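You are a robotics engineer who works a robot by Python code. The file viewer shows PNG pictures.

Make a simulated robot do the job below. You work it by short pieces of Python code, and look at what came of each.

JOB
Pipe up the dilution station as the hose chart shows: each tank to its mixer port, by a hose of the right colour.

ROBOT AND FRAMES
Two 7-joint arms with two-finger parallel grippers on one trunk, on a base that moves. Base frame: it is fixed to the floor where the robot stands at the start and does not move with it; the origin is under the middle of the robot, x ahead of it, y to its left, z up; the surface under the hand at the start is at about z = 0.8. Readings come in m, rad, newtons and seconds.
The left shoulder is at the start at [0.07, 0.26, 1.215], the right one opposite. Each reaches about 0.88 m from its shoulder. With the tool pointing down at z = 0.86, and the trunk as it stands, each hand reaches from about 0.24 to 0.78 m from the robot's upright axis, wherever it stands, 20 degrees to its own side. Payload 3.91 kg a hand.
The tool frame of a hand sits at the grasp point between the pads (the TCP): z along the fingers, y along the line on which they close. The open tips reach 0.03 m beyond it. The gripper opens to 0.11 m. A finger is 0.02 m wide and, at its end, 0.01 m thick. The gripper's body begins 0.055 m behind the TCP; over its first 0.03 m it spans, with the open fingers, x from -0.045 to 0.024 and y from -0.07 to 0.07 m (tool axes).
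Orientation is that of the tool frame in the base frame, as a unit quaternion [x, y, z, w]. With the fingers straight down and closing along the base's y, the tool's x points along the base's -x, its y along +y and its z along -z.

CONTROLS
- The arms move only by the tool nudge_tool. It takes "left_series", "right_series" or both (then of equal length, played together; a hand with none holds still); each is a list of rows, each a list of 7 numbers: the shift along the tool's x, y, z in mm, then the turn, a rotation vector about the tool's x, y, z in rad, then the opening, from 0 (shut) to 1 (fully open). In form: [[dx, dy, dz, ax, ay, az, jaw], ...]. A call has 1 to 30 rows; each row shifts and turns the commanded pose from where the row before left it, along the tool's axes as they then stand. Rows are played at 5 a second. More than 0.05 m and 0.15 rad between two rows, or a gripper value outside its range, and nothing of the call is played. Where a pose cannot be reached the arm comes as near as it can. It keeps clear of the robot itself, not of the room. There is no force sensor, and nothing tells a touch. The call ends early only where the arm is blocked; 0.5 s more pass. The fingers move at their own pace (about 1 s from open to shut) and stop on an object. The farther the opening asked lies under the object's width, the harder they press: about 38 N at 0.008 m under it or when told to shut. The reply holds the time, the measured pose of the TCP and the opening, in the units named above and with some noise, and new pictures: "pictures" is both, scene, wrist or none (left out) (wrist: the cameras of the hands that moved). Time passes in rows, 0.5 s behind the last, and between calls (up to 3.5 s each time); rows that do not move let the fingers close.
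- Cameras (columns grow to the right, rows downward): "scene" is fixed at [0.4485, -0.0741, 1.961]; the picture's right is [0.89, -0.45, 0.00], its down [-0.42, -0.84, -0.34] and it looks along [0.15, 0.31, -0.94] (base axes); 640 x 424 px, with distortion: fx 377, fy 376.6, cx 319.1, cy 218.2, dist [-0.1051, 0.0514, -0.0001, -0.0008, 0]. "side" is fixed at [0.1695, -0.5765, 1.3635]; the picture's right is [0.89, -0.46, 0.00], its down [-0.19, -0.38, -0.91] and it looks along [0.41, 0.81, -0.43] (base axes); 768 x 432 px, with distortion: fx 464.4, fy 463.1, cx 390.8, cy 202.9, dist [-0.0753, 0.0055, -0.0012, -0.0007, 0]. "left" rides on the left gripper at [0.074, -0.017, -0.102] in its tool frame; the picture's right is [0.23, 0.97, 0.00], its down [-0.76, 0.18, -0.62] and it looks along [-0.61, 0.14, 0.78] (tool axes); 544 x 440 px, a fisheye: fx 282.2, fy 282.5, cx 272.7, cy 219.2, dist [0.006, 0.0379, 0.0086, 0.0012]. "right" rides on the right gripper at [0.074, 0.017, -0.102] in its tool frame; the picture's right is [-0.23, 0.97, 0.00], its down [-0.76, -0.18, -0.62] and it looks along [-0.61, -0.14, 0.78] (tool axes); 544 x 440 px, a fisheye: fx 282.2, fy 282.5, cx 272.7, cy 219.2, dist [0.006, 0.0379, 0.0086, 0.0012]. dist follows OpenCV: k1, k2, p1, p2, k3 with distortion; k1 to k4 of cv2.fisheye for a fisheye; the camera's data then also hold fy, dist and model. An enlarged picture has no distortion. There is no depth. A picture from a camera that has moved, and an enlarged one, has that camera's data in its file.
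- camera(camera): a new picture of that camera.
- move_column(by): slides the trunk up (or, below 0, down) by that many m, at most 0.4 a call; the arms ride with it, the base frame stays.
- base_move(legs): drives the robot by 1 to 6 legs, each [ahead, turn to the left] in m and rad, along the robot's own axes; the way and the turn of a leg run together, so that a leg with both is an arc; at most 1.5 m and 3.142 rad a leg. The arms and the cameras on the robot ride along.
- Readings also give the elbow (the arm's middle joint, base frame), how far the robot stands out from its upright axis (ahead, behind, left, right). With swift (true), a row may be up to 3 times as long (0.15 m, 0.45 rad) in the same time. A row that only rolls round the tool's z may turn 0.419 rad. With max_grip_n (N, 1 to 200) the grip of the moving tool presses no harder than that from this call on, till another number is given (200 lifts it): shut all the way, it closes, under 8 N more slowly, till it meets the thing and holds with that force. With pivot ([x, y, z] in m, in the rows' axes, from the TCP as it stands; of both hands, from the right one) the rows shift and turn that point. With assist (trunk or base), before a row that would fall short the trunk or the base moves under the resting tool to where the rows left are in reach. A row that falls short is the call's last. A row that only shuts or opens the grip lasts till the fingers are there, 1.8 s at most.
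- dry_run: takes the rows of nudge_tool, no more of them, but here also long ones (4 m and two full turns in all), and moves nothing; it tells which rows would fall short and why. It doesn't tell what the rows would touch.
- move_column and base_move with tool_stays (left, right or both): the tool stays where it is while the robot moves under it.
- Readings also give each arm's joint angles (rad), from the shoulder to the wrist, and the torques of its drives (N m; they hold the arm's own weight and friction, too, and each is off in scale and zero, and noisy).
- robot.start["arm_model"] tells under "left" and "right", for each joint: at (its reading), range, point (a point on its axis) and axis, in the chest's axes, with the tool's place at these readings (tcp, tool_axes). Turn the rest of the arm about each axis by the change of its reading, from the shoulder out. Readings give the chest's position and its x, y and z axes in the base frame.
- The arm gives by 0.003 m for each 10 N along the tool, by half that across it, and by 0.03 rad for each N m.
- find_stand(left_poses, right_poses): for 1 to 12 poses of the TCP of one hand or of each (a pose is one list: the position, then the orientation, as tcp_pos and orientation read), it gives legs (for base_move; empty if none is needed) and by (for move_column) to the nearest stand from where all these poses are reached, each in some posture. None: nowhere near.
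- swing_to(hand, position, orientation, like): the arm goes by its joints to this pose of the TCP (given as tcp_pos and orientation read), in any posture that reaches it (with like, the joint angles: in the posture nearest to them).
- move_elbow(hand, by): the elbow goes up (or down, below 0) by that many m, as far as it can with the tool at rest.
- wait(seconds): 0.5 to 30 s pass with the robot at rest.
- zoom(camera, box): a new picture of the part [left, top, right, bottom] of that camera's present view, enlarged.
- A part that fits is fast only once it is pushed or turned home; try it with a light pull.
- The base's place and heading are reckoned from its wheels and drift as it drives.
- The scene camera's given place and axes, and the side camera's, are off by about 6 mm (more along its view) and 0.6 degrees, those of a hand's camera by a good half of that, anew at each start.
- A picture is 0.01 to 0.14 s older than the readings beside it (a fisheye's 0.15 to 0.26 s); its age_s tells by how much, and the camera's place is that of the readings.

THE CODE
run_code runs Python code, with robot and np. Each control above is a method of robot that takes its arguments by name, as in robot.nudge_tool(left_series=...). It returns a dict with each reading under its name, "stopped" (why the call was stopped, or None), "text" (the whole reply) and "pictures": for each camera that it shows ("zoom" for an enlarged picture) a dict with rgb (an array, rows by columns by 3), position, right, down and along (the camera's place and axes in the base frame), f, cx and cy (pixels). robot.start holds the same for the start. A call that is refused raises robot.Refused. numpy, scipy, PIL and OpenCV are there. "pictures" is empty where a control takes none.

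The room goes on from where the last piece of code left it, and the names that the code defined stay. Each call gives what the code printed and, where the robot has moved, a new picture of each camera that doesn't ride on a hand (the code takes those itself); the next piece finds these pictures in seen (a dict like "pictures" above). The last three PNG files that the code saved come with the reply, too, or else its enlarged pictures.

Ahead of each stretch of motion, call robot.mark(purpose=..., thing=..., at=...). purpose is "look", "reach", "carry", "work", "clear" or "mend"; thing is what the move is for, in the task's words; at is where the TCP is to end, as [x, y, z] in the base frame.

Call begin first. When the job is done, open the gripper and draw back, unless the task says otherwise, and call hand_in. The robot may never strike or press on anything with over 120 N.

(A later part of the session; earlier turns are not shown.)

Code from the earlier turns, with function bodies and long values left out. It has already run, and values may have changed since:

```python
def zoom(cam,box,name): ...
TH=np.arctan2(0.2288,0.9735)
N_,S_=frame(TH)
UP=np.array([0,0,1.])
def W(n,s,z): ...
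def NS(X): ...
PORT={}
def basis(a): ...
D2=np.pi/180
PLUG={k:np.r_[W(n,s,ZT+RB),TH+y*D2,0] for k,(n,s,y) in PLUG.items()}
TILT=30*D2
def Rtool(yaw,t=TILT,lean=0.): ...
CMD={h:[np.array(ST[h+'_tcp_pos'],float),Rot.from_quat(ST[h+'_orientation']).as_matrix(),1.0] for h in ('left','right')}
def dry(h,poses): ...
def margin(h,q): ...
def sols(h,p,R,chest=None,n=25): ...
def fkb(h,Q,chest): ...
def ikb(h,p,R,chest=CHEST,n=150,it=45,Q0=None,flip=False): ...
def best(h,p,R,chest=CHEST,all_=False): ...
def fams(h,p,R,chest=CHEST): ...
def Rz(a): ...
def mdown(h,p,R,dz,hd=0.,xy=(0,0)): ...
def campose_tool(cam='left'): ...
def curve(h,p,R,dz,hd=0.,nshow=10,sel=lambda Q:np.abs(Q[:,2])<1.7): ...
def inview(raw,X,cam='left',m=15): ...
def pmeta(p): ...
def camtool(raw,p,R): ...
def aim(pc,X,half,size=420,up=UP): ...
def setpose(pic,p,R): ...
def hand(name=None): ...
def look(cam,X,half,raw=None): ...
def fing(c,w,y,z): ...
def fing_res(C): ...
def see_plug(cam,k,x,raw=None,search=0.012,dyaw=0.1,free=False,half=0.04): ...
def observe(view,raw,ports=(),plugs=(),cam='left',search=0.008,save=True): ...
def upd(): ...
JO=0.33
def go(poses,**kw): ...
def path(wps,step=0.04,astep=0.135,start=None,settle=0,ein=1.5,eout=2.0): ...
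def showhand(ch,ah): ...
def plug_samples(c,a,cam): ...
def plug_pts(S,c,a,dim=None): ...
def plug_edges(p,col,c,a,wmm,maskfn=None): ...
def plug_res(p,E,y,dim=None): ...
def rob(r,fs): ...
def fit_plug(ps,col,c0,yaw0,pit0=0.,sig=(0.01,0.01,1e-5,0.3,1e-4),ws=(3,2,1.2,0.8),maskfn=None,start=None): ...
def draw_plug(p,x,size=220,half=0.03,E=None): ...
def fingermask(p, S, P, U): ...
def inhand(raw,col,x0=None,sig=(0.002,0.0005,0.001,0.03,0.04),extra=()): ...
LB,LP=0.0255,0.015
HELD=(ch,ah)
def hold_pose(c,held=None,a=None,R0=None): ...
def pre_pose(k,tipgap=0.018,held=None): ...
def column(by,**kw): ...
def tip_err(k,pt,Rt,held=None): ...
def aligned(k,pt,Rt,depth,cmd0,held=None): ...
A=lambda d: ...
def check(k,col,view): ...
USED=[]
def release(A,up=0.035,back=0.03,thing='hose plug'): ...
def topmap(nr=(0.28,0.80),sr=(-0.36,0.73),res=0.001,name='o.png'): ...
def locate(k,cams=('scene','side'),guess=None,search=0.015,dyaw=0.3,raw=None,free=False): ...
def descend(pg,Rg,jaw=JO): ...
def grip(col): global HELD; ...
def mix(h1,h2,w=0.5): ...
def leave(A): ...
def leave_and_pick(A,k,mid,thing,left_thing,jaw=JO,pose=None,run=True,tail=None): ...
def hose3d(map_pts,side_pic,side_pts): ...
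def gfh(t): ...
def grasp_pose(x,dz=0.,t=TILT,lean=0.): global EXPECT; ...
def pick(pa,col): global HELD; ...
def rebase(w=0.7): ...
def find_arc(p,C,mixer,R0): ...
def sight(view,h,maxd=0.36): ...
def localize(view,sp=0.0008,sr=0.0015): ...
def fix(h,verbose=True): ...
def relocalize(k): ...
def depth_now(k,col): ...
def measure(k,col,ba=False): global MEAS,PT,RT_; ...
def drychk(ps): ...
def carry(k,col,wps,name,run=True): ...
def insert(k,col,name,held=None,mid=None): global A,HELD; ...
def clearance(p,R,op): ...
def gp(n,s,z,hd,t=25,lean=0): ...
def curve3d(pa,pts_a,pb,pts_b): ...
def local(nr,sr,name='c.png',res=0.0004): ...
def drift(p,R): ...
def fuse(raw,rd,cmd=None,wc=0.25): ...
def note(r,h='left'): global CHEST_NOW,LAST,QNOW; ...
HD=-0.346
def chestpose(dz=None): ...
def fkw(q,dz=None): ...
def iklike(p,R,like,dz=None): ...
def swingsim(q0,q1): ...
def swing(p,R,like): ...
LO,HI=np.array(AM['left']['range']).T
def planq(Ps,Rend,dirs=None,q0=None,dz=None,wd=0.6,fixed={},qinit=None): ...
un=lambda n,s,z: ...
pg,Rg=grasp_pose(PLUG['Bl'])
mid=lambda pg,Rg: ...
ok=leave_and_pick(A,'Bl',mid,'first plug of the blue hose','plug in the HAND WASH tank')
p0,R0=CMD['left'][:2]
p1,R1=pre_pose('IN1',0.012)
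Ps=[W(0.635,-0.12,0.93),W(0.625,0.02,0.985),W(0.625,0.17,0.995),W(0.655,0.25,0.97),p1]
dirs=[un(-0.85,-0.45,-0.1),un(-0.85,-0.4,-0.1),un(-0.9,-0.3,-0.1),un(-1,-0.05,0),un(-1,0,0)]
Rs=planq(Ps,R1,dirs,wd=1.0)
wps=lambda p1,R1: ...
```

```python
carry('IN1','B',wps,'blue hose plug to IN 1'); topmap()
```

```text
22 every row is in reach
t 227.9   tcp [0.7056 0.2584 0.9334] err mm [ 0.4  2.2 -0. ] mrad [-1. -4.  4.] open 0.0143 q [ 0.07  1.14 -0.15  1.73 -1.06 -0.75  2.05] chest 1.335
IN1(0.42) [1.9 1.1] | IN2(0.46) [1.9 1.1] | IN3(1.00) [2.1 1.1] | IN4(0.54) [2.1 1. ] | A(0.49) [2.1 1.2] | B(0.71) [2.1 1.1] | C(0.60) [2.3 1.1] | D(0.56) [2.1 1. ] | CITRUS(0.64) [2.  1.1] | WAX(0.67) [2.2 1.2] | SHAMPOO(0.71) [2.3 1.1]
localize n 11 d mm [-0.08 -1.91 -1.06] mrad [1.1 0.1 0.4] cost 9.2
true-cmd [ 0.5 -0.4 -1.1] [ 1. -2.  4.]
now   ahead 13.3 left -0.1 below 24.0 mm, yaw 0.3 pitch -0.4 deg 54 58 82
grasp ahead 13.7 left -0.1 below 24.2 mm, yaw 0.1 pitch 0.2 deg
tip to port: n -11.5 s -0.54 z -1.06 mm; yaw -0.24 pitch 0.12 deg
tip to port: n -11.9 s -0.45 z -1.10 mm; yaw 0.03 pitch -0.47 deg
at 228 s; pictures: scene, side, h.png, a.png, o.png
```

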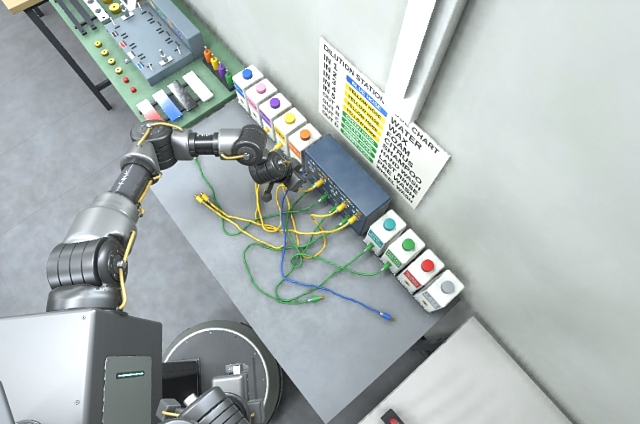

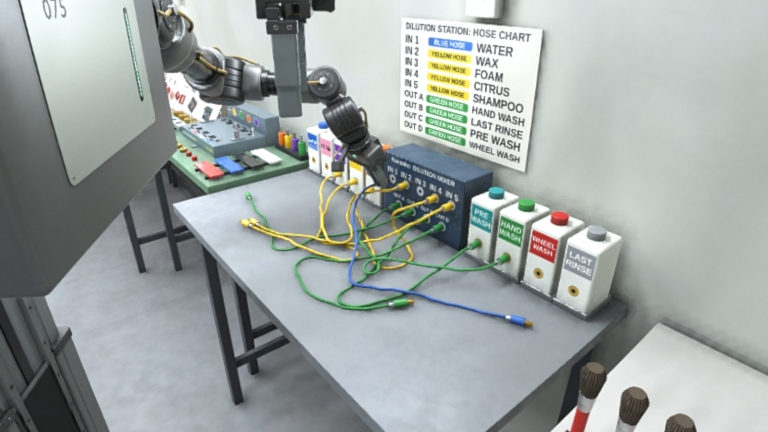

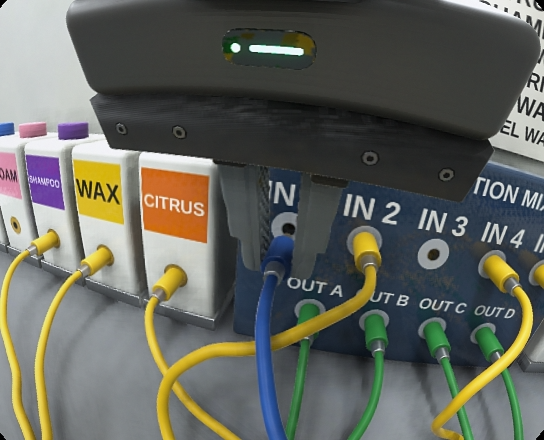

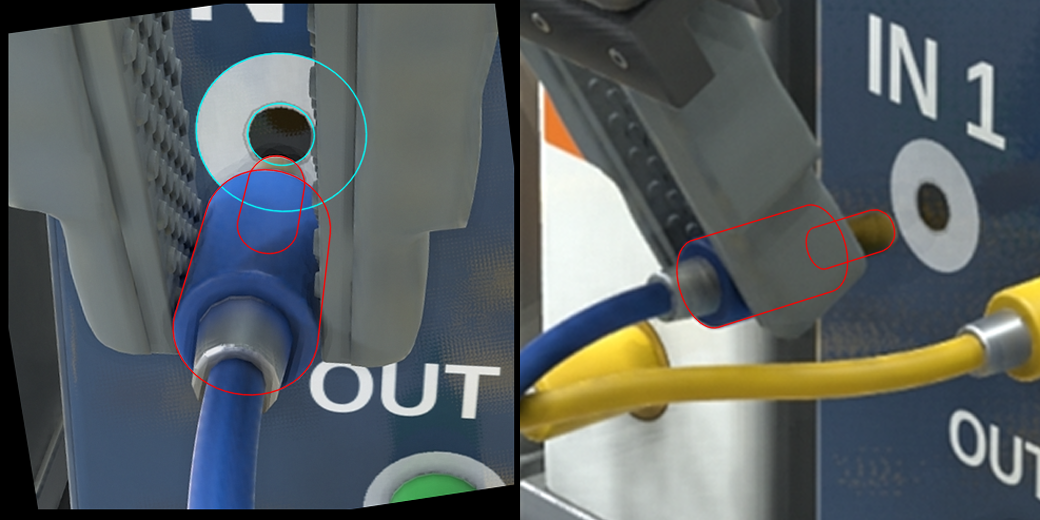

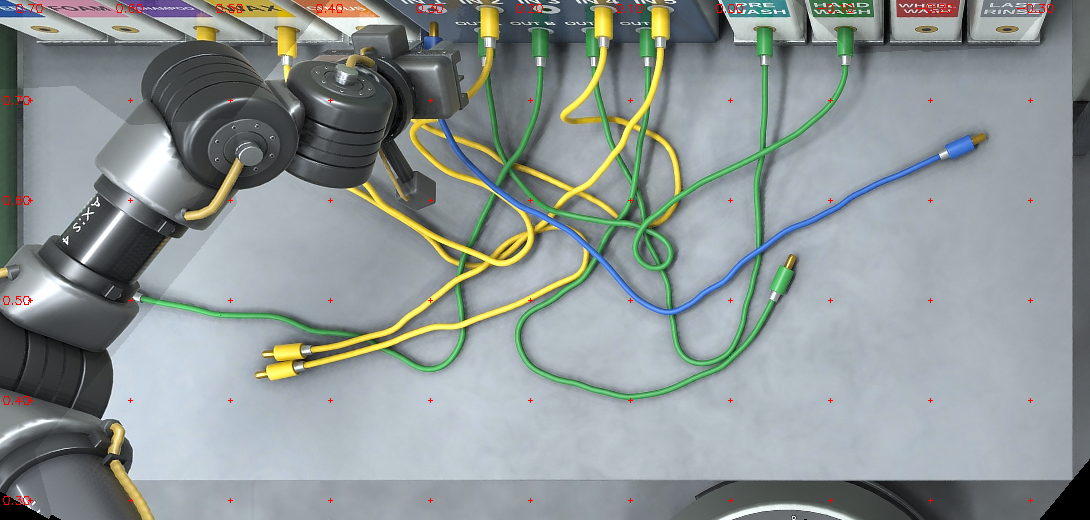

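```python
ok=insert('IN1','B','IN 1',mix(HELD,MEAS)); print(ok)
if ok: USED.append('IN1')
topmap()
```

```text
tip to port: n -11.7 s -0.50 z -1.08 mm; yaw -0.10 pitch -0.17 deg
t 230.7   tcp [0.7321 0.2572 0.9349] err mm [-6.2  1.   1.7] mrad [ 1. 14. -3.] open 0.0143 q [ 0.18  1.1  -0.18  1.6  -1.08 -0.74  1.97] chest 1.334
tip to port: n 14.6 s 0.19 z 0.02 mm; yaw 0.13 pitch -0.83 deg
   ports seen 10 torques [13.0, 19.94, 10.43, 1.89, 3.28, -1.27, 0.21]
t 231.8   tcp [0.7317 0.2571 0.9344] err mm [2.7 0.9 1.2] mrad [-5. -1. -8.] open 0.0143 q [ 0.16  1.11 -0.18  1.63 -1.06 -0.75  1.98] chest 1.334
tip to port: n 14.6 s 0.09 z 0.12 mm; yaw 0.47 pitch 0.06 deg
   ports seen 10 torques [7.91, 15.44, 5.79, 2.85, 0.22, 0.21, 0.11]
HOLDS
True
at 232 s; pictures: scene, side, a.png, o.png
```

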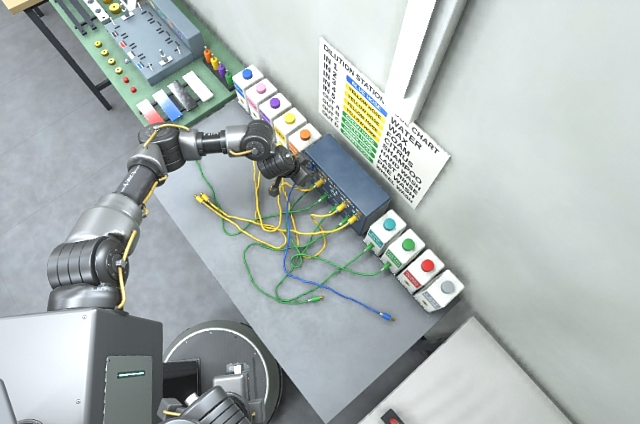

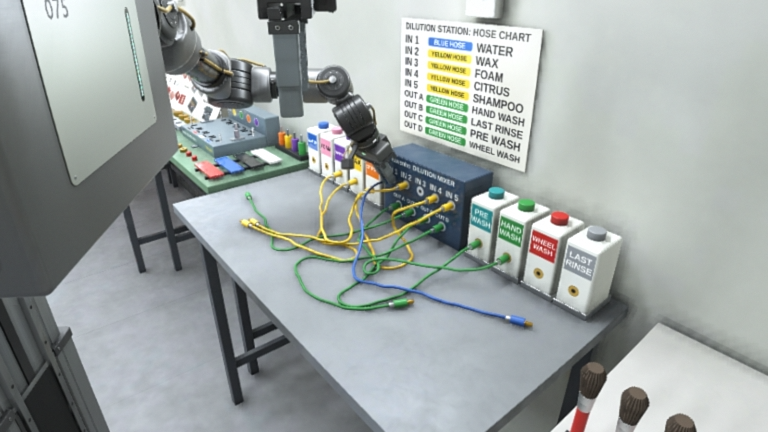

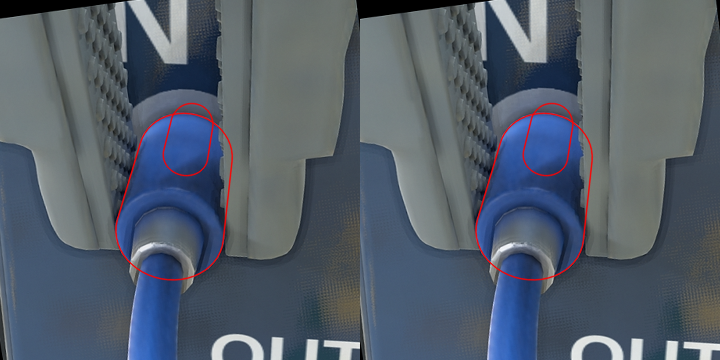

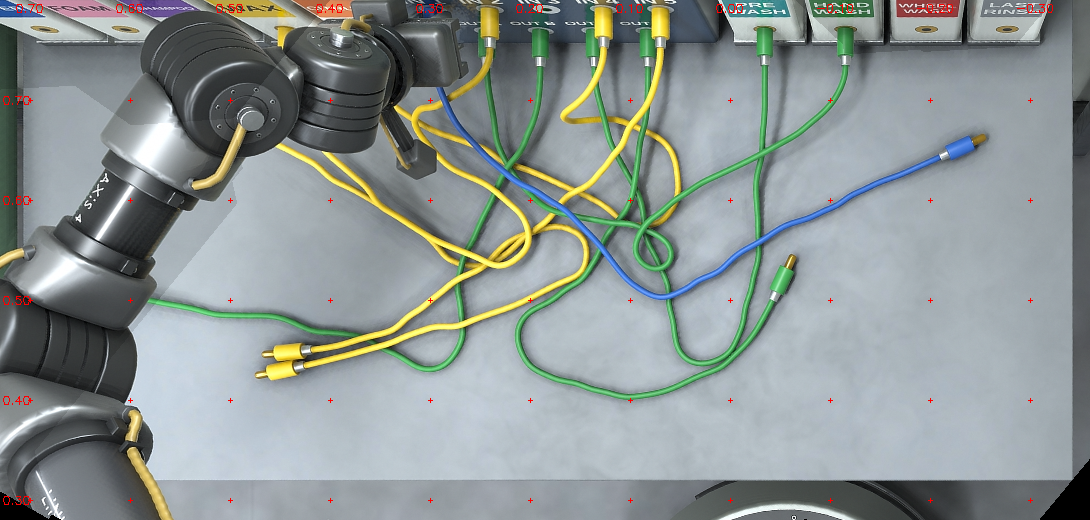

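```python
locate('Br',guess=(0.653,-0.23,-67))
pg,Rg=grasp_pose(PLUG['Br']); print(clearance(pg,Rg,0.036))
for dz in (0.12,0.0): print('Br',dz); curve('left',pg,Rg,dz,HD)
for dz in (0.0,-0.05):
    print('WATER',dz); curve('left',*pre_pose('WATER',-0.021),dz,HD,sel=lambda Q:np.abs(Q[:,2])<2.7)
for dz in (0.12,0.0,-0.05):
    print('G1f',dz); curve('left',*gp(0.508,0.61,0.8076,73,30),dz,HD)
for dz in (0.12,0.05,0.0):
    print('LAST',dz); curve('left',*pre_pose('LAST',-0.021),dz,HD)
```

```text
Br scene [ 0.6526 -0.2297  0.8076] heading -65.5 q 0.99
Br side [ 0.6522 -0.2296  0.8076] heading -65.4 q 0.95
Br joint [ 0.6526 -0.2296  0.8073] heading -65.5 pitch -0.0 205 214
(np.float64(61.1), np.float64(1.2))
Br 0.12
   [ 1.03  0.39 -1.51  1.06 -0.63 -0.3   1.39] elb [0.52 0.11 1.15] m 0.79
   [ 1.05  0.39 -1.55  1.06 -0.62 -0.29  1.42] elb [0.53 0.11 1.16] m 0.79
   [ 0.49 -0.15  0.2   1.11 -0.3  -1.16 -0.44] elb [0.34 0.03 1.02] m 0.25
   [ 0.51 -0.26  0.33  1.13  0.01 -1.19 -0.84] elb [ 0.33 -0.    1.03] m 0.14
   [ 0.57 -0.36  0.48  1.11  0.32 -1.16 -1.25] elb [ 0.32 -0.04  1.05] m 0.04
Br 0.0
   [ 0.65 -0.03  0.16  1.26 -1.25 -1.34  0.58] elb [0.41 0.04 0.93] m 0.21
   [ 1.16  0.49 -1.35  1.34 -0.94 -0.42  1.58] elb [0.55 0.14 1.08] m 0.52
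   [ 1.31  0.49 -1.64  1.37 -0.8  -0.31  1.73] elb [0.56 0.13 1.12] m 0.66
   [ 0.56 -0.21  0.31  1.41 -0.6  -1.52 -0.2 ] elb [0.35 0.   0.92] m 0.19
   [ 0.54 -0.24  0.26  1.44 -0.26 -1.53 -0.49] elb [ 0.34 -0.    0.92] m 0.16
   [ 0.54 -0.26  0.21  1.44  0.05 -1.54 -0.75] elb [ 0.33 -0.01  0.92] m 0.14
   [ 0.55 -0.27  0.17  1.43  0.32 -1.53 -0.98] elb [ 0.33 -0.02  0.92] m 0.13
   [ 0.59 -0.29  0.15  1.4   0.63 -1.52 -1.25] elb [ 0.33 -0.03  0.93] m 0.11
   [ 0.68 -0.35  0.22  1.31  1.09 -1.45 -1.73] elb [ 0.34 -0.06  0.96] m 0.05
WATER 0.0
   [ 0.54  1.43 -1.1   0.4  -0.63  0.59  1.45] elb [0.44 0.47 1.15] m 0.37
   [ 0.41  1.    1.49  0.58 -0.34 -1.28 -0.67] elb [0.44 0.42 1.05] m 0.54
   [ 0.5   0.97  1.48  0.63 -0.08 -1.32 -0.94] elb [0.45 0.41 1.05] m 0.59
   [ 0.52  0.96  1.48  0.63  0.02 -1.32 -1.03] elb [0.46 0.41 1.05] m 0.60
   [ 0.64  0.99  1.46  0.57  0.36 -1.28 -1.38] elb [0.47 0.4  1.07] m 0.54
   [ 0.78  1.07  1.51  0.39  0.64 -1.11 -1.7 ] elb [0.48 0.42 1.11] m 0.36
WATER -0.05
   [ 1.04  1.41 -1.35  0.19 -0.94  0.56  1.13] elb [0.46 0.45 1.13] m 0.16
   [ 0.39  1.06  1.47  0.6  -0.65 -1.34 -0.34] elb [0.44 0.44 1.02] m 0.57
   [ 0.43  1.03  1.48  0.67 -0.52 -1.4  -0.48] elb [0.44 0.43 1.01] m 0.61
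   [ 0.5   0.98  1.46  0.74 -0.27 -1.45 -0.73] elb [0.45 0.41 1.01] m 0.56
   [ 0.63  0.98  1.36  0.73  0.3  -1.45 -1.26] elb [0.47 0.4  1.02] m 0.56
   [ 0.72  1.    1.33  0.66  0.53 -1.39 -1.49] elb [0.48 0.4  1.04] m 0.61
   [ 0.77  1.02  1.32  0.61  0.64 -1.35 -1.6 ] elb [0.48 0.4  1.05] m 0.58
   [ 1.08  1.21  1.47  0.22  0.94 -0.91 -2.01] elb [0.47 0.44 1.12] m 0.18
G1f 0.12
   [-0.46  0.47  1.02  1.48 -0.65 -1.22  1.64] elb [0.19 0.42 1.04] m 0.69
   [-0.42  0.43  1.06  1.49 -0.53 -1.26  1.45] elb [0.19 0.4  1.02] m 0.74
   [-0.34  0.36  1.1   1.51 -0.3  -1.29  1.15] elb [0.2  0.37 1.01] m 0.72
   [-0.25  0.31  1.13  1.52  0.02 -1.3   0.77] elb [0.21 0.34 0.99] m 0.70
   [-0.15  0.28  1.16  1.51  0.32 -1.29  0.41] elb [0.23 0.32 0.98] m 0.68
   [ 0.14  0.27  1.35  1.45  0.8  -1.14 -0.36] elb [0.31 0.26 0.98] m 0.67
G1f 0.0
   [ 0.02  0.43  1.63  1.7  -1.28 -1.72  1.44] elb [0.3  0.34 0.88] m 0.18
   [-0.04  0.4   1.55  1.74 -0.98 -1.69  1.25] elb [0.28 0.34 0.88] m 0.32
   [-0.11  0.37  1.45  1.78 -0.63 -1.67  1.03] elb [0.26 0.34 0.87] m 0.34
   [-0.16  0.36  1.36  1.8  -0.33 -1.66  0.85] elb [0.24 0.34 0.87] m 0.35
   [-0.2   0.36  1.27  1.8  -0.03 -1.65  0.66] elb [0.23 0.35 0.88] m 0.35
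   [-0.22  0.37  1.23  1.8   0.09 -1.65  0.59] elb [0.23 0.35 0.88] m 0.35
   [-0.25  0.39  1.15  1.8   0.34 -1.66  0.43] elb [0.23 0.36 0.88] m 0.35
   [-0.29  0.43  1.04  1.77  0.69 -1.67  0.21] elb [0.23 0.38 0.89] m 0.34
   [-0.32  0.48  0.94  1.74  1.02 -1.69  0.01] elb [0.23 0.39 0.9 ] m 0.32
   [-0.35  0.55  0.85  1.7   1.3  -1.73 -0.17] elb [0.24 0.41 0.92] m 0.16
G1f -0.05
   [ 0.14  0.44  1.66  1.83 -1.02 -1.86  1.07] elb [0.34 0.32 0.84] m 0.15
   [ 0.03  0.41  1.55  1.86 -0.7  -1.82  0.92] elb [0.3  0.33 0.83] m 0.18
   [-0.08  0.4   1.42  1.88 -0.33 -1.8   0.75] elb [0.27 0.34 0.83] m 0.21
   [-0.17  0.41  1.32  1.88 -0.05 -1.8   0.62] elb [0.25 0.36 0.83] m 0.21
   [-0.18  0.42  1.29  1.88  0.02 -1.8   0.58] elb [0.25 0.36 0.84] m 0.21
   [-0.27  0.45  1.18  1.88  0.33 -1.8   0.44] elb [0.24 0.38 0.85] m 0.21
   [-0.35  0.5   1.06  1.86  0.65 -1.82  0.29] elb [0.23 0.41 0.86] m 0.19
   [-0.44  0.58  0.94  1.84  0.99 -1.86  0.13] elb [0.23 0.43 0.88] m 0.15
   [ 1.02  0.6   1.7   1.79  1.34 -0.65 -1.94] elb [0.54 0.25 1.01] m 0.12
LAST 0.12
  none
LAST 0.05
   [ 1.19 -0.06 -0.93  0.33 -0.63 -0.97  1.76] elb [ 0.47 -0.05  1.14] m 0.30
   [ 1.08 -0.03 -0.74  0.51 -0.42 -1.15  1.49] elb [ 0.47 -0.03  1.11] m 0.37
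   [ 1.04 -0.04 -0.68  0.56 -0.28 -1.19  1.34] elb [ 0.47 -0.03  1.09] m 0.37
   [ 0.99 -0.07 -0.58  0.6   0.01 -1.23  1.02] elb [ 0.45 -0.03  1.08] m 0.33
   [ 0.98 -0.14 -0.48  0.55  0.32 -1.18  0.68] elb [ 0.44 -0.05  1.08] m 0.26
   [ 1.06 -0.25 -0.22  0.34  0.63 -0.97  0.3 ] elb [ 0.42 -0.08  1.11] m 0.15
LAST 0.0
   [ 1.32 -0.06 -1.13  0.33 -0.94 -0.85  2.1 ] elb [ 0.48 -0.06  1.13] m 0.29
   [ 1.13  0.01 -0.71  0.62 -0.67 -1.24  1.69] elb [ 0.49 -0.02  1.08] m 0.41
   [ 1.11  0.01 -0.68  0.65 -0.61 -1.28  1.62] elb [ 0.48 -0.02  1.07] m 0.41
   [ 1.03 -0.01 -0.58  0.75 -0.29 -1.37  1.27] elb [ 0.47 -0.02  1.04] m 0.39
   [ 0.99 -0.04 -0.55  0.78  0.01 -1.39  0.98] elb [ 0.46 -0.02  1.03] m 0.36
   [ 0.98 -0.1  -0.52  0.75  0.32 -1.37  0.68] elb [ 0.45 -0.04  1.03] m 0.31
   [ 1.01 -0.2  -0.38  0.61  0.68 -1.24  0.28] elb [ 0.43 -0.07  1.04] m 0.20
   [ 1.39 -0.33  1.54  0.24  0.97  0.3  -0.98] elb [ 0.46 -0.09  1.15] m 0.08
at 232 s; pictures: a.png
```

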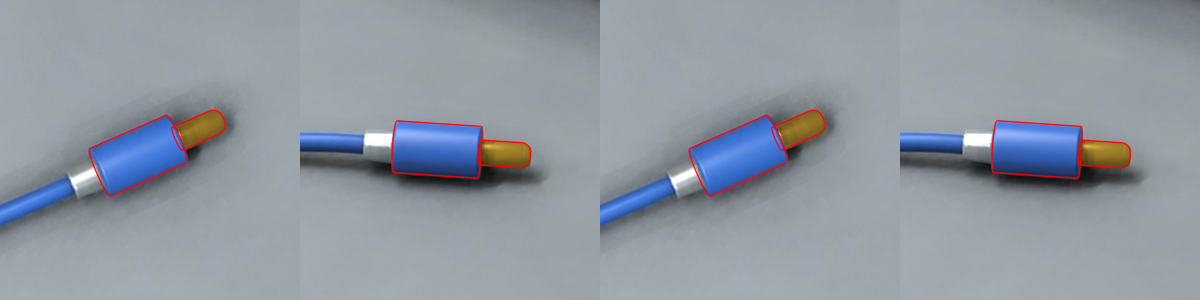

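```python
mid=lambda pg,Rg:[(W(0.655,0.17,1.0),Rtool(TH-14*D2),JO),(W(0.635,0.0,0.98),Rtool(TH-38*D2),JO),(W(0.635,-0.15,0.935),Rtool(TH-58*D2),JO),(pg+UP*0.055+S_*0.01,Rg,JO)]
ok=leave_and_pick(A,'Br',mid,'second plug of the blue hose','plug in IN 1'); print(ok)
```

```text
22 every row is in reach
t 233.9   tcp [0.6955 0.2572 0.9719] err mm [-0.8  1.  -1.6] mrad [-2.  2. -8.] open 0.0366 q [ 0.09  1.2  -0.11  1.84 -1.22 -0.74  2.23] chest 1.334
t 238.2   tcp [ 0.6492 -0.2157  0.8343] err mm [2.5 0.8 2. ] mrad [-4. -1. -5.] open 0.0145 q [ 0.88  0.37 -1.13  1.03 -0.74 -0.46  1.14] chest 1.335
ahead 12.1 left -0.1 below 26.2 mm, yaw 0.6 pitch -0.4 deg 63 63 84 | expected ahead 14.5 left 0.0 below 25.0 mm, yaw 0.0 pitch -0.0 deg
True
at 238 s; pictures: scene, side, h.png, a.png
```

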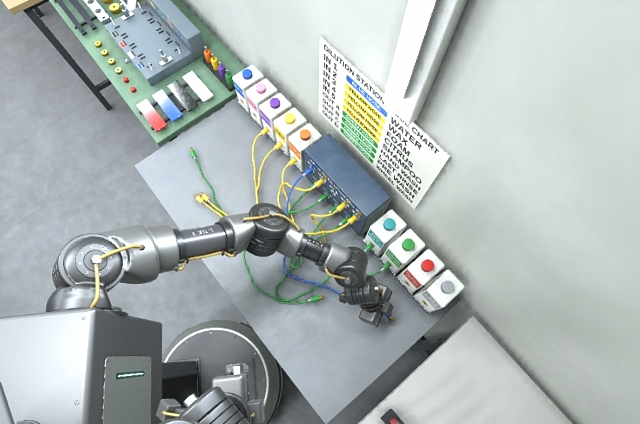

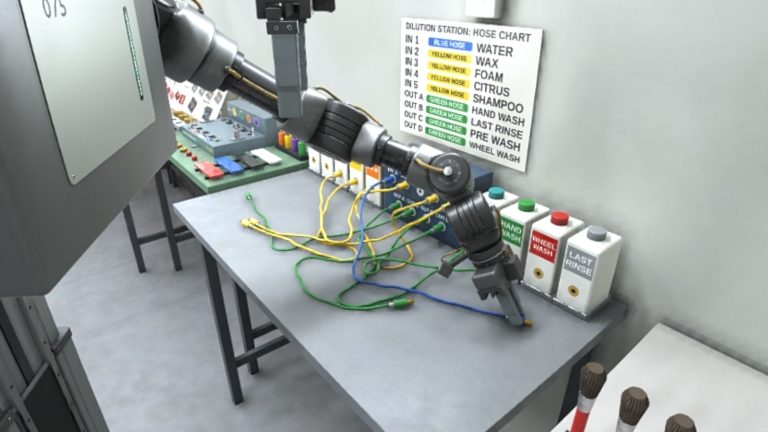

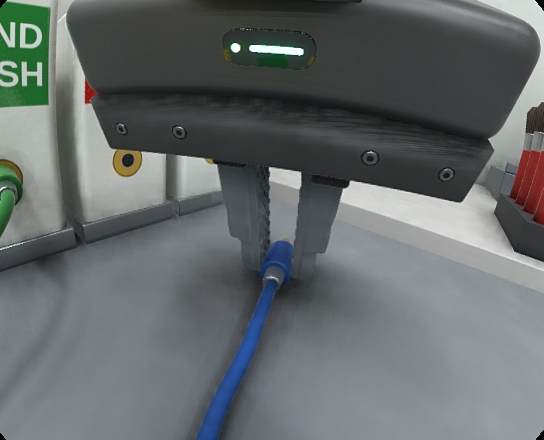

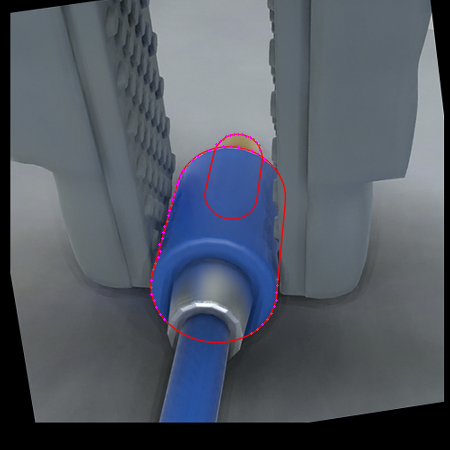

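```python
p0,R0=CMD['left'][:2]; p1,R1=pre_pose('WATER',0.012); ph,_=pre_pose('WATER',-0.021)
pe=p1-N_*0.045-S_*0.012+UP*0.135
Ps=[W(0.61,-0.10,0.95),W(0.585,0.08,1.02),W(0.59,0.28,1.035),W(0.62,0.48,1.025),pe]
dirs=[un(-0.7,0.7,-0.1),un(-0.9,0.3,-0.1),un(-0.95,0.0,-0.1),un(-1,-0.05,0),un(-1,0,0)]
Rs=planq(Ps,R1,dirs,wd=1.0)
pb=path([(p0+UP*0.035+S_*0.008-N_*0.004,R0,0,0.025)]+[(p,R,0) for p,R in zip(Ps,Rs)])
drychk(pb); drychk(pb+[(p1+UP*0.12,R1,0),(ph+UP*0.12,R1,0),(ph+UP*0.12,R1,0)])
```

```text
[ 0.61 -0.1   0.95] q [ 0.41  0.65 -0.35  1.52 -0.99  0.01  1.48] hose [-0.66  0.72 -0.23] tool z [-0.03 -0.88 -0.47] elb [0.44 0.29 1.06]
[0.585 0.08  1.02 ] q [-0.16  0.69  0.39  1.77 -1.07  0.37  1.72] hose [-0.86  0.44 -0.25] tool z [ 0.13 -0.98 -0.15] elb [0.32 0.4  1.05]
[0.59  0.28  1.035] q [-0.56  0.68  0.92  1.73 -1.07  0.47  1.7 ] hose [-0.96  0.13 -0.25] tool z [ 0.46 -0.86 -0.21] elb [0.22 0.47 1.09]
[0.621 0.48  1.024] q [-0.77  0.8   1.18  1.43 -1.08  0.29  1.44] hose [-0.96 -0.06 -0.27] tool z [ 0.69 -0.53 -0.49] elb [0.22 0.51 1.15]
[0.662 0.643 1.009] q [-0.8   1.17  1.11  0.91 -1.12 -0.12  1.02] hose [-1. -0. -0.] tool z [ 0.51 -0.   -0.86] elb [0.32 0.53 1.24]
30 every row is in reach
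33 left hand would fall short: row 17 (row 17: the arm is stretched; short by 0.007 m and 0.0 rad; another posture of the arm reaches the last pose; with assist the robot looks for a place from which the rows are in reach)
at 238 s; pictures: scene, side
```

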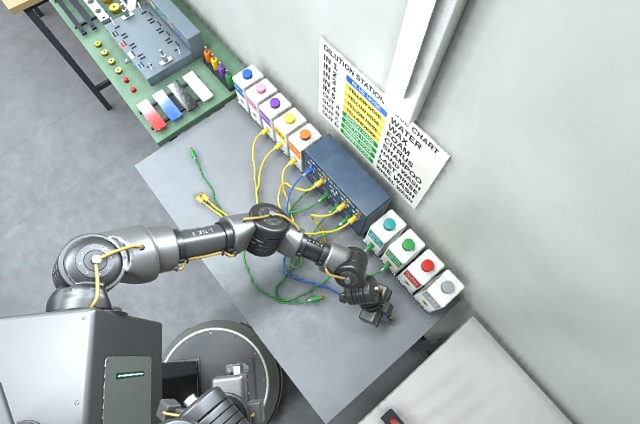

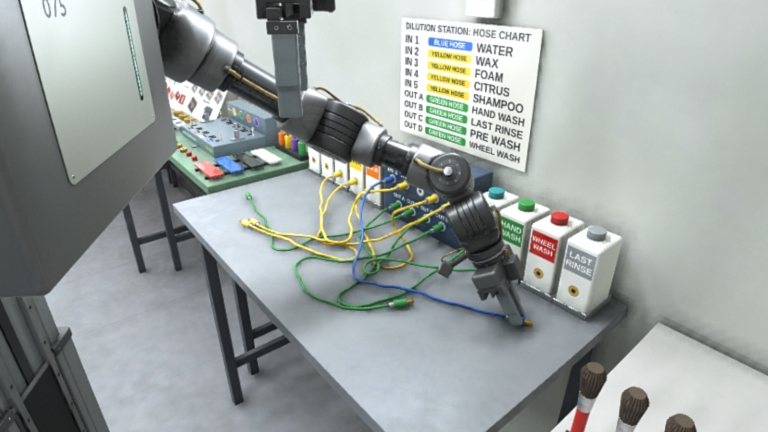

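```python
def ppose(k,gap,lean): return hold_pose(PORT[k]-N_*(gap+LP+LB/2),R0=Rtool(TH,TILT,lean*D2))
for k,ls in (('WATER',(-30,-20,20,30)),('LAST',(-30,-20,20,30))):
  for l in ls:
    p,R=ppose(k,-0.021,l); print(k,l,np.round(NS(R[:,2]),2),clearance(p,R,0.036)); curve('left',p,R,0.12,HD,nshow=6)
```

```text
WATER -30 [ 0.51 -0.44 -0.74] (np.float64(-5.1), np.float64(30.7))
  none
WATER -20 [ 0.51 -0.3  -0.81] (np.float64(-5.1), np.float64(34.8))
  none
WATER 20 [ 0.51  0.29 -0.81] (np.float64(-5.1), np.float64(35.0))
   [ 0.3   0.81  1.27  0.55 -0.15 -0.8  -0.79] elb [0.42 0.39 1.11] m 0.52
   [ 0.46  0.79  1.48  0.55  0.14 -0.8  -1.29] elb [0.45 0.37 1.12] m 0.52
WATER 30 [ 0.51  0.43 -0.75] (np.float64(-5.1), np.float64(30.9))
   [ 0.16  0.76  1.    0.7  -0.14 -0.72 -0.52] elb [0.4  0.39 1.08] m 0.67
   [ 0.39  0.68  1.34  0.7   0.13 -0.72 -1.19] elb [0.43 0.34 1.08] m 0.67
LAST -30 [ 0.51 -0.44 -0.74] (np.float64(-5.1), np.float64(30.7))
   [ 1.02  0.24 -1.33  0.77 -0.41 -0.46  2.29] elb [0.5  0.06 1.15] m 0.64
   [ 0.7  -0.21  0.23  0.81  0.14 -0.76  0.41] elb [ 0.38 -0.02  1.07] m 0.19
LAST -20 [ 0.51 -0.3  -0.81] (np.float64(-5.1), np.float64(34.8))
   [ 0.95  0.12 -0.93  0.64 -0.43 -0.72  1.82] elb [0.48 0.03 1.13] m 0.52
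   [ 0.77 -0.1  -0.19  0.71  0.13 -0.86  0.75] elb [ 0.41 -0.01  1.09] m 0.30
LAST 20 [ 0.51  0.29 -0.81] (np.float64(-5.1), np.float64(34.9))
  none
LAST 30 [ 0.51  0.43 -0.75] (np.float64(-5.1), np.float64(30.9))
  none
at 238 s; pictures: none, as the robot has not moved
```

```python
def carry2(k,col,wps,name,lean=0,run=True):
    p1,R1=ppose(k,0.012,lean); pb=path(wps(p1,R1)+[(p1-N_*0.012+UP*0.001,R1,0,0.03),(p1,R1,0,0.006)],settle=2,eout=1.5)
    ok=drychk(pb) and drychk(pb+[(p1+N_*0.02,R1,0),(p1+N_*0.036,R1,0),(p1+N_*0.036,R1,0)])
    if ok and run:
        robot.mark(purpose='carry',thing=name,at=p1.tolist()); r=go(pb)
        if not r['stopped']: measure(k,col)
    return ok
wps=lambda p1,R1:[(p0+UP*0.035+S_*0.008-N_*0.004,R0,0,0.025),(W(0.615,-0.10,0.95),Rtool(TH-52*D2),0),(W(0.595,0.08,1.01),Rtool(TH-30*D2),0),(W(0.595,0.28,1.02),Rtool(TH-12*D2,TILT,5*D2),0),(W(0.61,0.48,0.975),Rtool(TH-2*D2,TILT,15*D2),0),(W(0.645,0.615,0.91),Rtool(TH,TILT,24*D2),0)]
carry2('WATER','B',wps,'blue hose plug to the WATER tank',lean=26,run=False)
```

```text
31 every row is in reach
34 every row is in reach
at 238 s; pictures: scene, side
```

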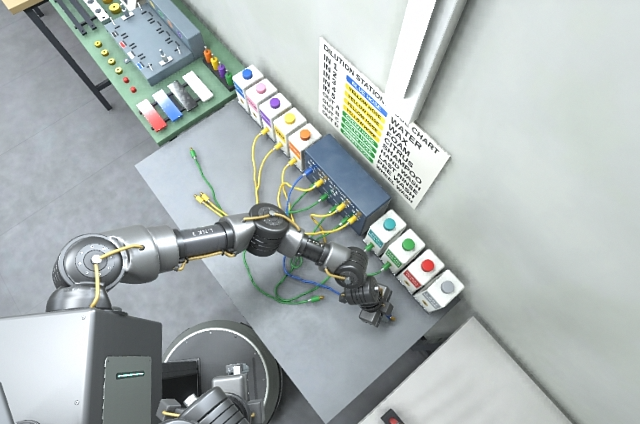

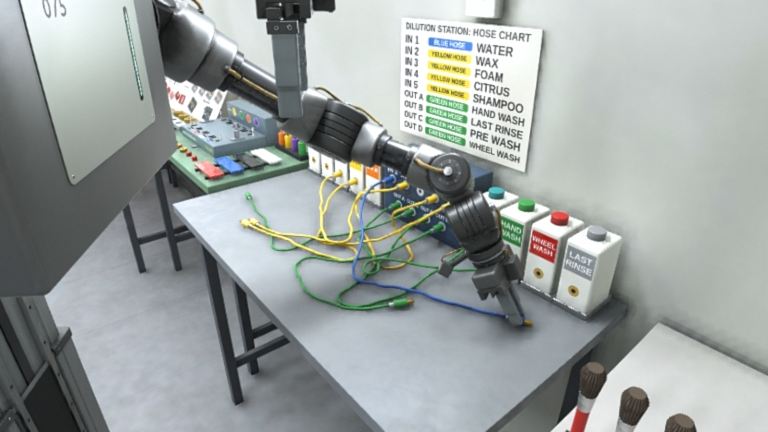

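```python
carry2('WATER','B',wps,'blue hose plug to the WATER tank',lean=26); topmap()
```

```text
31 every row is in reach
34 every row is in reach
t 244.4   tcp [0.7034 0.6467 0.8723] err mm [-3.2  2.9 -0.4] mrad [-1.  4. -3.] open 0.0145 q [ 0.57  1.42 -1.78  0.91 -0.1  -0.11  1.9 ] chest 1.332
t 244.7   tcp [0.7033 0.6466 0.8726] err mm [-3.3  2.7 -0.1] mrad [-1.  4. -3.] open 0.0145 q [ 0.57  1.42 -1.78  0.91 -0.1  -0.11  1.9 ] chest 1.332
SHAMPOO(0.63) [2.4 1.1] | FOAM(0.69) [2.3 1.2] | WATER(0.46) [2.  1.2]
localize n 3 d mm [-0.45 -2.07 -0.99] mrad [0.5 0.  0.2] cost 9.3
true-cmd [-3.2 -0.2 -1.5] [-0.  4. -2.]
now   ahead 12.1 left -0.1 below 26.3 mm, yaw 0.3 pitch -0.3 deg 47 54 84
grasp ahead 12.1 left -0.1 below 26.2 mm, yaw 0.6 pitch -0.4 deg
tip to port: n -15.3 s -0.08 z -1.58 mm; yaw 0.20 pitch -0.14 deg
tip to port: n -15.3 s -0.23 z -1.65 mm; yaw -0.13 pitch -0.18 deg
at 245 s; pictures: scene, side, h.png, a.png, o.png
```

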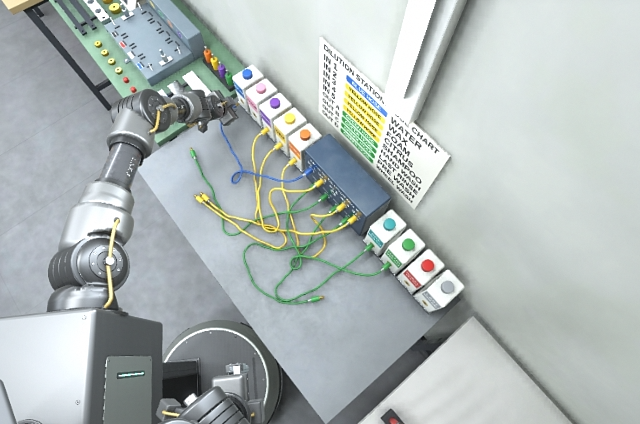

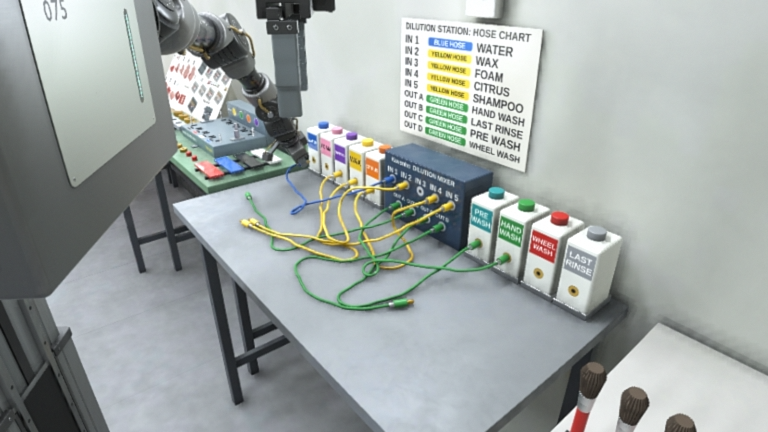

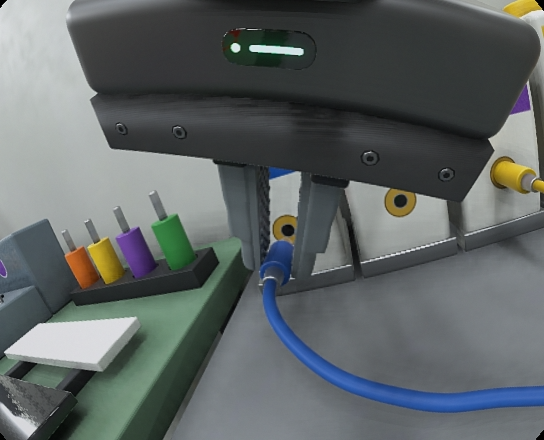

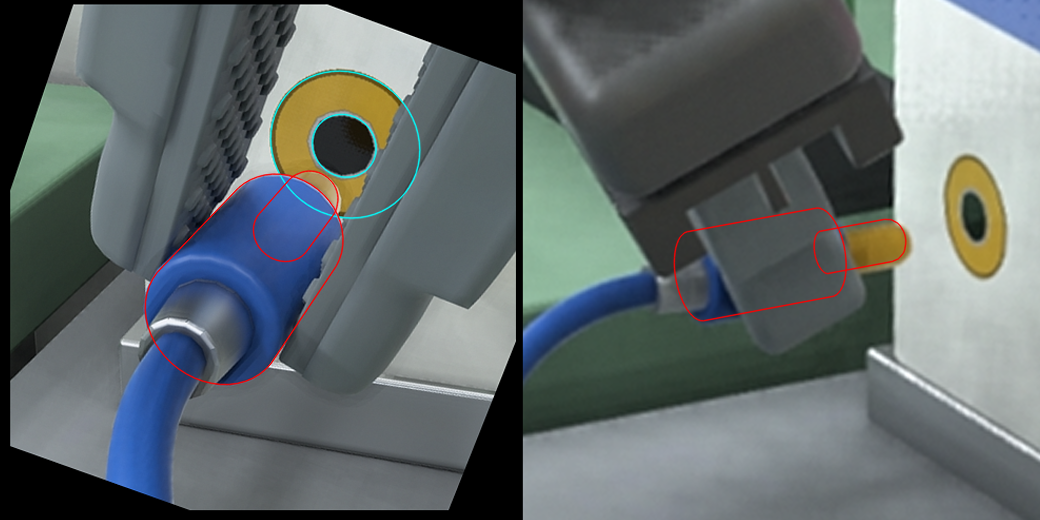

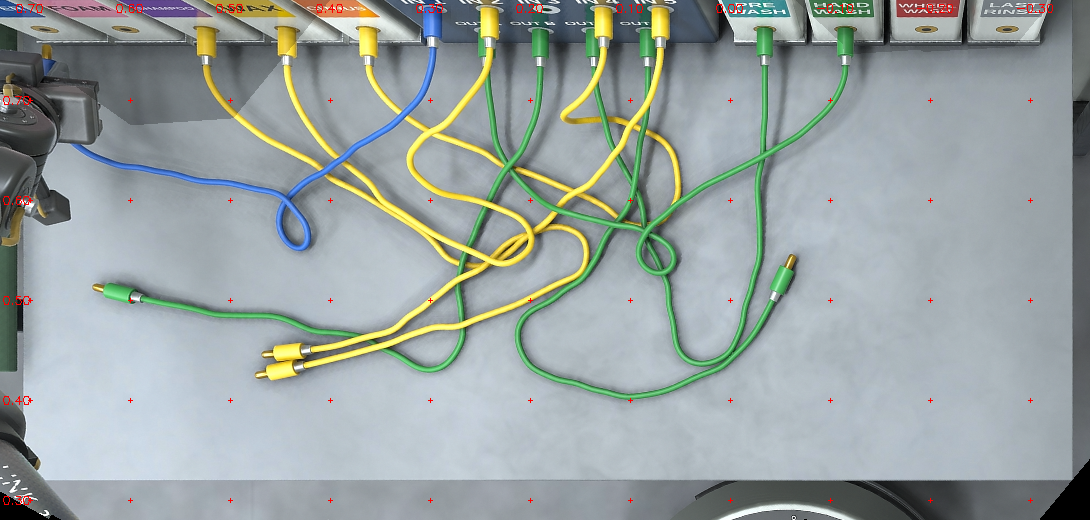

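```python
ok=insert('WATER','B','the WATER tank',mix(HELD,MEAS),mid=True); print(ok)
if ok: USED.append('WATER')
topmap()
```

```text
tip to port: n -15.3 s -0.16 z -1.62 mm; yaw 0.03 pitch -0.16 deg
t 245.8   tcp [0.7164 0.6455 0.8736] err mm [1.7 1.7 0.9] mrad [-0.  3.  0.] open 0.0145 q [ 0.59  1.4  -1.76  0.84 -0.12 -0.08  1.88] chest 1.332
ports 3 tip to port: n -3.3 s -0.08 z 0.46 mm; yaw 0.07 pitch -0.19 deg
t 248.1   tcp [0.7325 0.6465 0.8733] err mm [-6.3  2.6  1.2] mrad [-1. 20. -0.] open 0.0145 q [ 0.62  1.33 -1.75  0.7  -0.18  0.01  1.85] chest 1.333
tip to port: n 13.8 s -0.03 z 0.67 mm; yaw 0.33 pitch -0.85 deg
   ports seen 1 torques [9.85, 19.86, 4.6, -8.21, 3.55, -1.83, 0.17]
t 249.2   tcp [0.7333 0.6455 0.8743] err mm [3.8 1.6 2.2] mrad [-3.  3. -4.] open 0.0145 q [ 0.6   1.35 -1.74  0.74 -0.15 -0.03  1.87] chest 1.332
tip to port: n 13.8 s -0.13 z 0.57 mm; yaw 0.21 pitch 0.16 deg
   ports seen 1 torques [3.43, 17.93, 1.29, -4.87, 0.31, 0.13, 0.14]
HOLDS
True
at 249 s; pictures: scene, side, a.png, o.png
```

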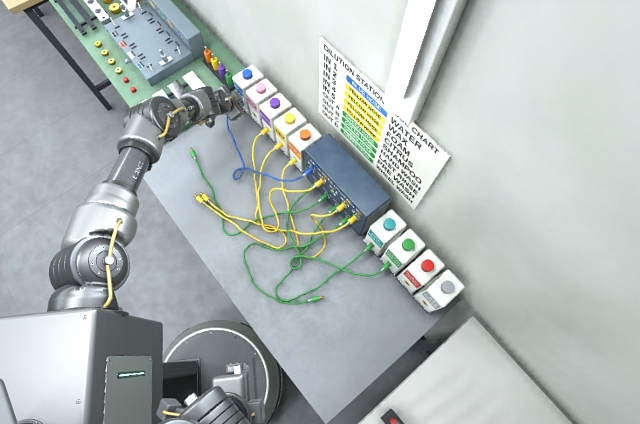

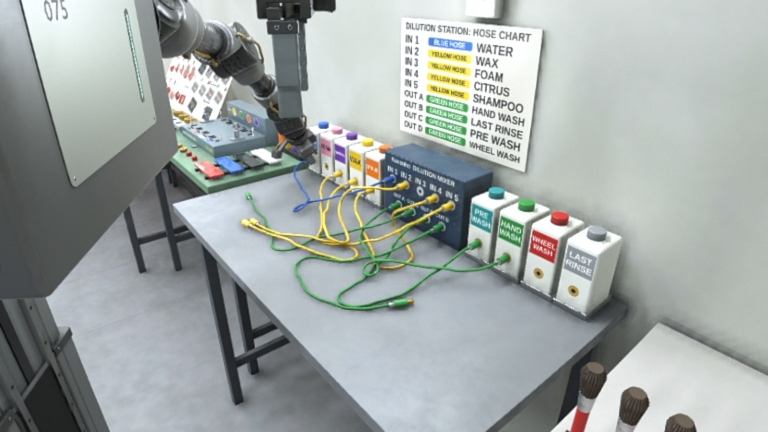

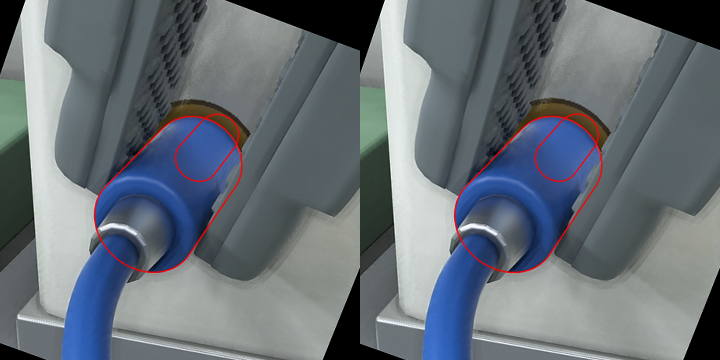

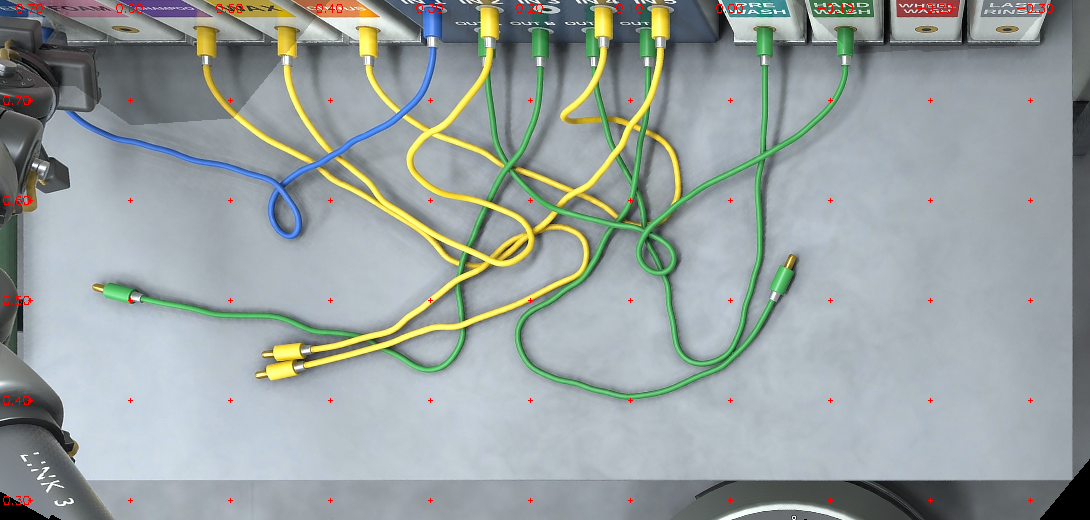

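```python
locate('G1f',guess=(0.508,0.61,73))
zoom('scene',[232,190,317,260],'b'); zoom('side',[280,195,410,275],'c')
```

```text
G1f scene [0.5071 0.6094 0.8076] heading 76.0 q 0.93
G1f side [0.5068 0.6092 0.8076] heading 76.0 q 1.00
G1f joint [0.507  0.6096 0.8074] heading 76.0 pitch -0.2 172 182
at 249 s; pictures: a.png, b.png, c.png
```

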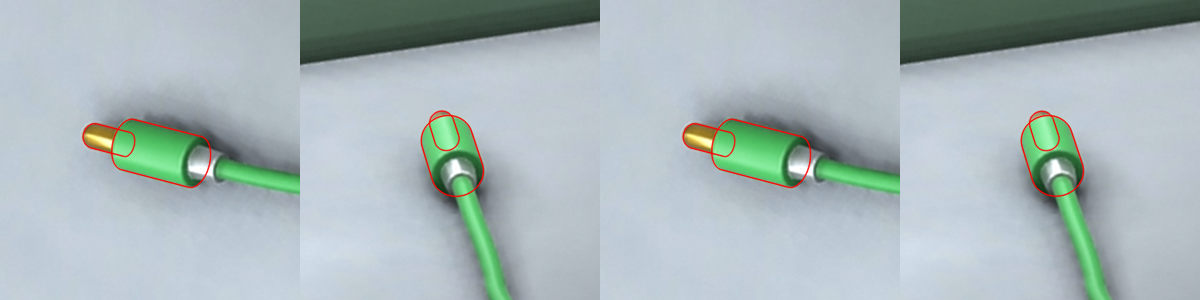

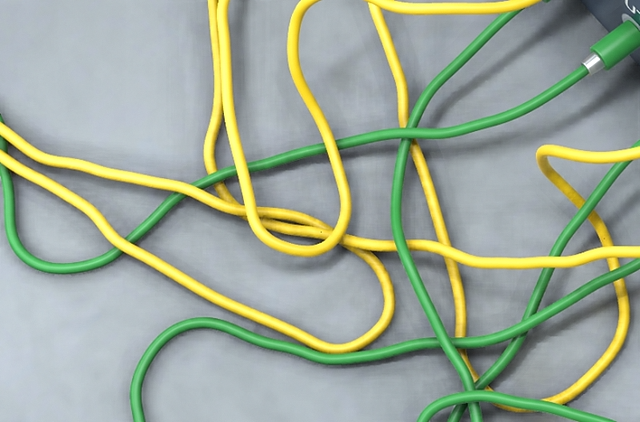

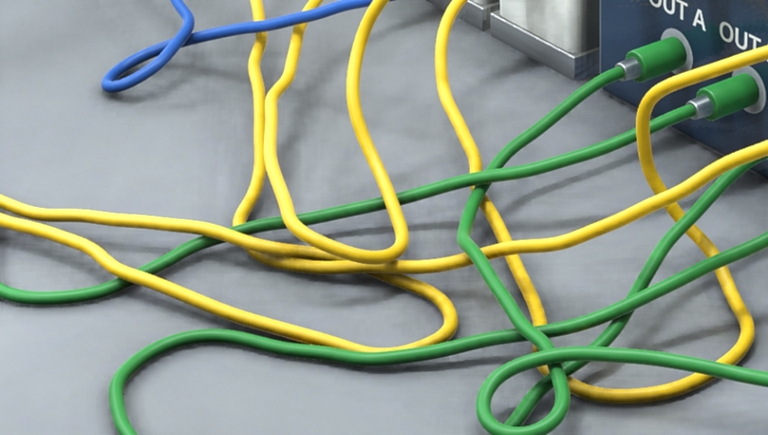

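```python
def allsol(p,R,dz=None,n=1500,step=0.4):
    Q,pts=ikb('left',Rz(-HD)@p,Rz(-HD)@R,chestpose(dz),n=n)
    if not len(Q): print('  none'); return
    m=np.minimum(Q-LO,HI-Q).min(1)
    for sg in (-1,1):
      for v in np.arange(-3,3.01,step):
        c=np.where((np.abs(Q[:,6]-v)<step/2)&((Q[:,2]*sg)>0))[0]
        if len(c): i=c[m[c].argmax()]; print('  ',np.round(Q[i],2),'elb',np.round(NS(Rz(HD)@pts[i,3]),2),'m %.2f'%m[i])
pg,Rg=grasp_pose(PLUG['G1f']); print('G1f'); allsol(pg,Rg)
print('LAST'); allsol(*hold_pose(PORT['LAST']-N_*(-0.021+LP+LB/2),EXPECT,R0=Rtool(TH,TILT,-26*D2)))
print(NS(fkw(QNOW)[2][:2]))
```

```text
G1f
   [-0.89  1.5  -0.29  1.49 -0.53 -0.48 -2.87] elb [0.39 0.5  1.29] m 0.13
   [-1.04  1.41  0.01  1.48 -0.61 -0.53 -2.98] elb [0.37 0.52 1.27] m 0.02
   [ 1.02  0.62  2.32  1.49  0.55 -0.49 -1.6 ] elb [0.53 0.25 1.16] m 0.25
   [ 0.71  0.41  1.96  1.46  0.81 -0.69 -1.2 ] elb [0.47 0.22 1.07] m 0.61
   [ 0.68  0.4   1.92  1.45  0.83 -0.72 -1.16] elb [0.46 0.22 1.06] m 0.64
   [ 0.16  0.28  1.34  1.44  0.9  -1.12 -0.41] elb [0.32 0.26 0.98] m 0.57
   [-0.02  0.28  1.18  1.47  0.71 -1.25 -0.  ] elb [0.27 0.29 0.98] m 0.68
   [-0.15  0.29  1.11  1.5   0.44 -1.31  0.37] elb [0.24 0.32 0.98] m 0.70
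   [-0.16  0.3   1.11  1.5   0.42 -1.31  0.41] elb [0.24 0.32 0.98] m 0.70
   [-0.34  0.37  1.09  1.51 -0.27 -1.32  1.18] elb [0.2  0.37 1.  ] m 0.68
   [-0.43  0.45  1.05  1.49 -0.59 -1.28  1.59] elb [0.2  0.41 1.03] m 0.72
   [-0.43  0.45  1.04  1.48 -0.6  -1.28  1.6 ] elb [0.2  0.41 1.03] m 0.72
   [-0.54  0.58  0.94  1.45 -0.83 -1.18  2.  ] elb [0.2  0.45 1.06] m 0.61
   [-0.69  0.76  0.74  1.43 -0.94 -1.01  2.41] elb [0.22 0.49 1.12] m 0.46
   [-0.88  1.01  0.47  1.44 -0.87 -0.79  2.81] elb [0.27 0.53 1.19] m 0.20
LAST
   [ 1.37  0.06 -2.5   0.77 -0.31 -0.13 -2.94] elb [ 0.51 -0.01  1.23] m 0.06
   [ 0.71 -0.09 -0.11  0.8   0.05 -0.83  0.78] elb [0.41 0.01 1.07] m 0.31
   [ 0.75  0.03 -0.38  0.79 -0.14 -0.82  1.19] elb [0.43 0.03 1.07] m 0.43
   [ 0.83  0.13 -0.67  0.77 -0.32 -0.75  1.59] elb [0.46 0.05 1.09] m 0.53
   [ 0.94  0.19 -1.01  0.74 -0.44 -0.63  1.98] elb [0.49 0.05 1.12] m 0.59
   [ 1.06  0.21 -1.37  0.72 -0.49 -0.49  2.33] elb [0.5  0.04 1.15] m 0.61
   [ 1.09  0.21 -1.45  0.72 -0.49 -0.46  2.41] elb [0.51 0.04 1.16] m 0.59
   [ 1.22  0.17 -1.9   0.73 -0.46 -0.3   2.81] elb [0.51 0.02 1.19] m 0.19
   [ 1.36 -0.32  2.48  0.78  0.24 -0.09 -1.75] elb [ 0.44 -0.09  1.23] m 0.08
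   [ 1.33 -0.36  2.31  0.77  0.3  -0.12 -1.6 ] elb [ 0.43 -0.1   1.23] m 0.04
   [ 0.79 -0.32  0.48  0.75  0.38 -0.7  -0.  ] elb [ 0.38 -0.06  1.1 ] m 0.08
   [ 0.73 -0.21  0.15  0.78  0.23 -0.79  0.4 ] elb [ 0.39 -0.02  1.08] m 0.19
   [ 0.71 -0.14  0.    0.79  0.13 -0.82  0.61] elb [ 0.4  -0.01  1.07] m 0.26
[[0.1595 0.121  1.3325]
 [0.1983 0.182  1.3325]]
at 249 s; pictures: none, as the robot has not moved
```

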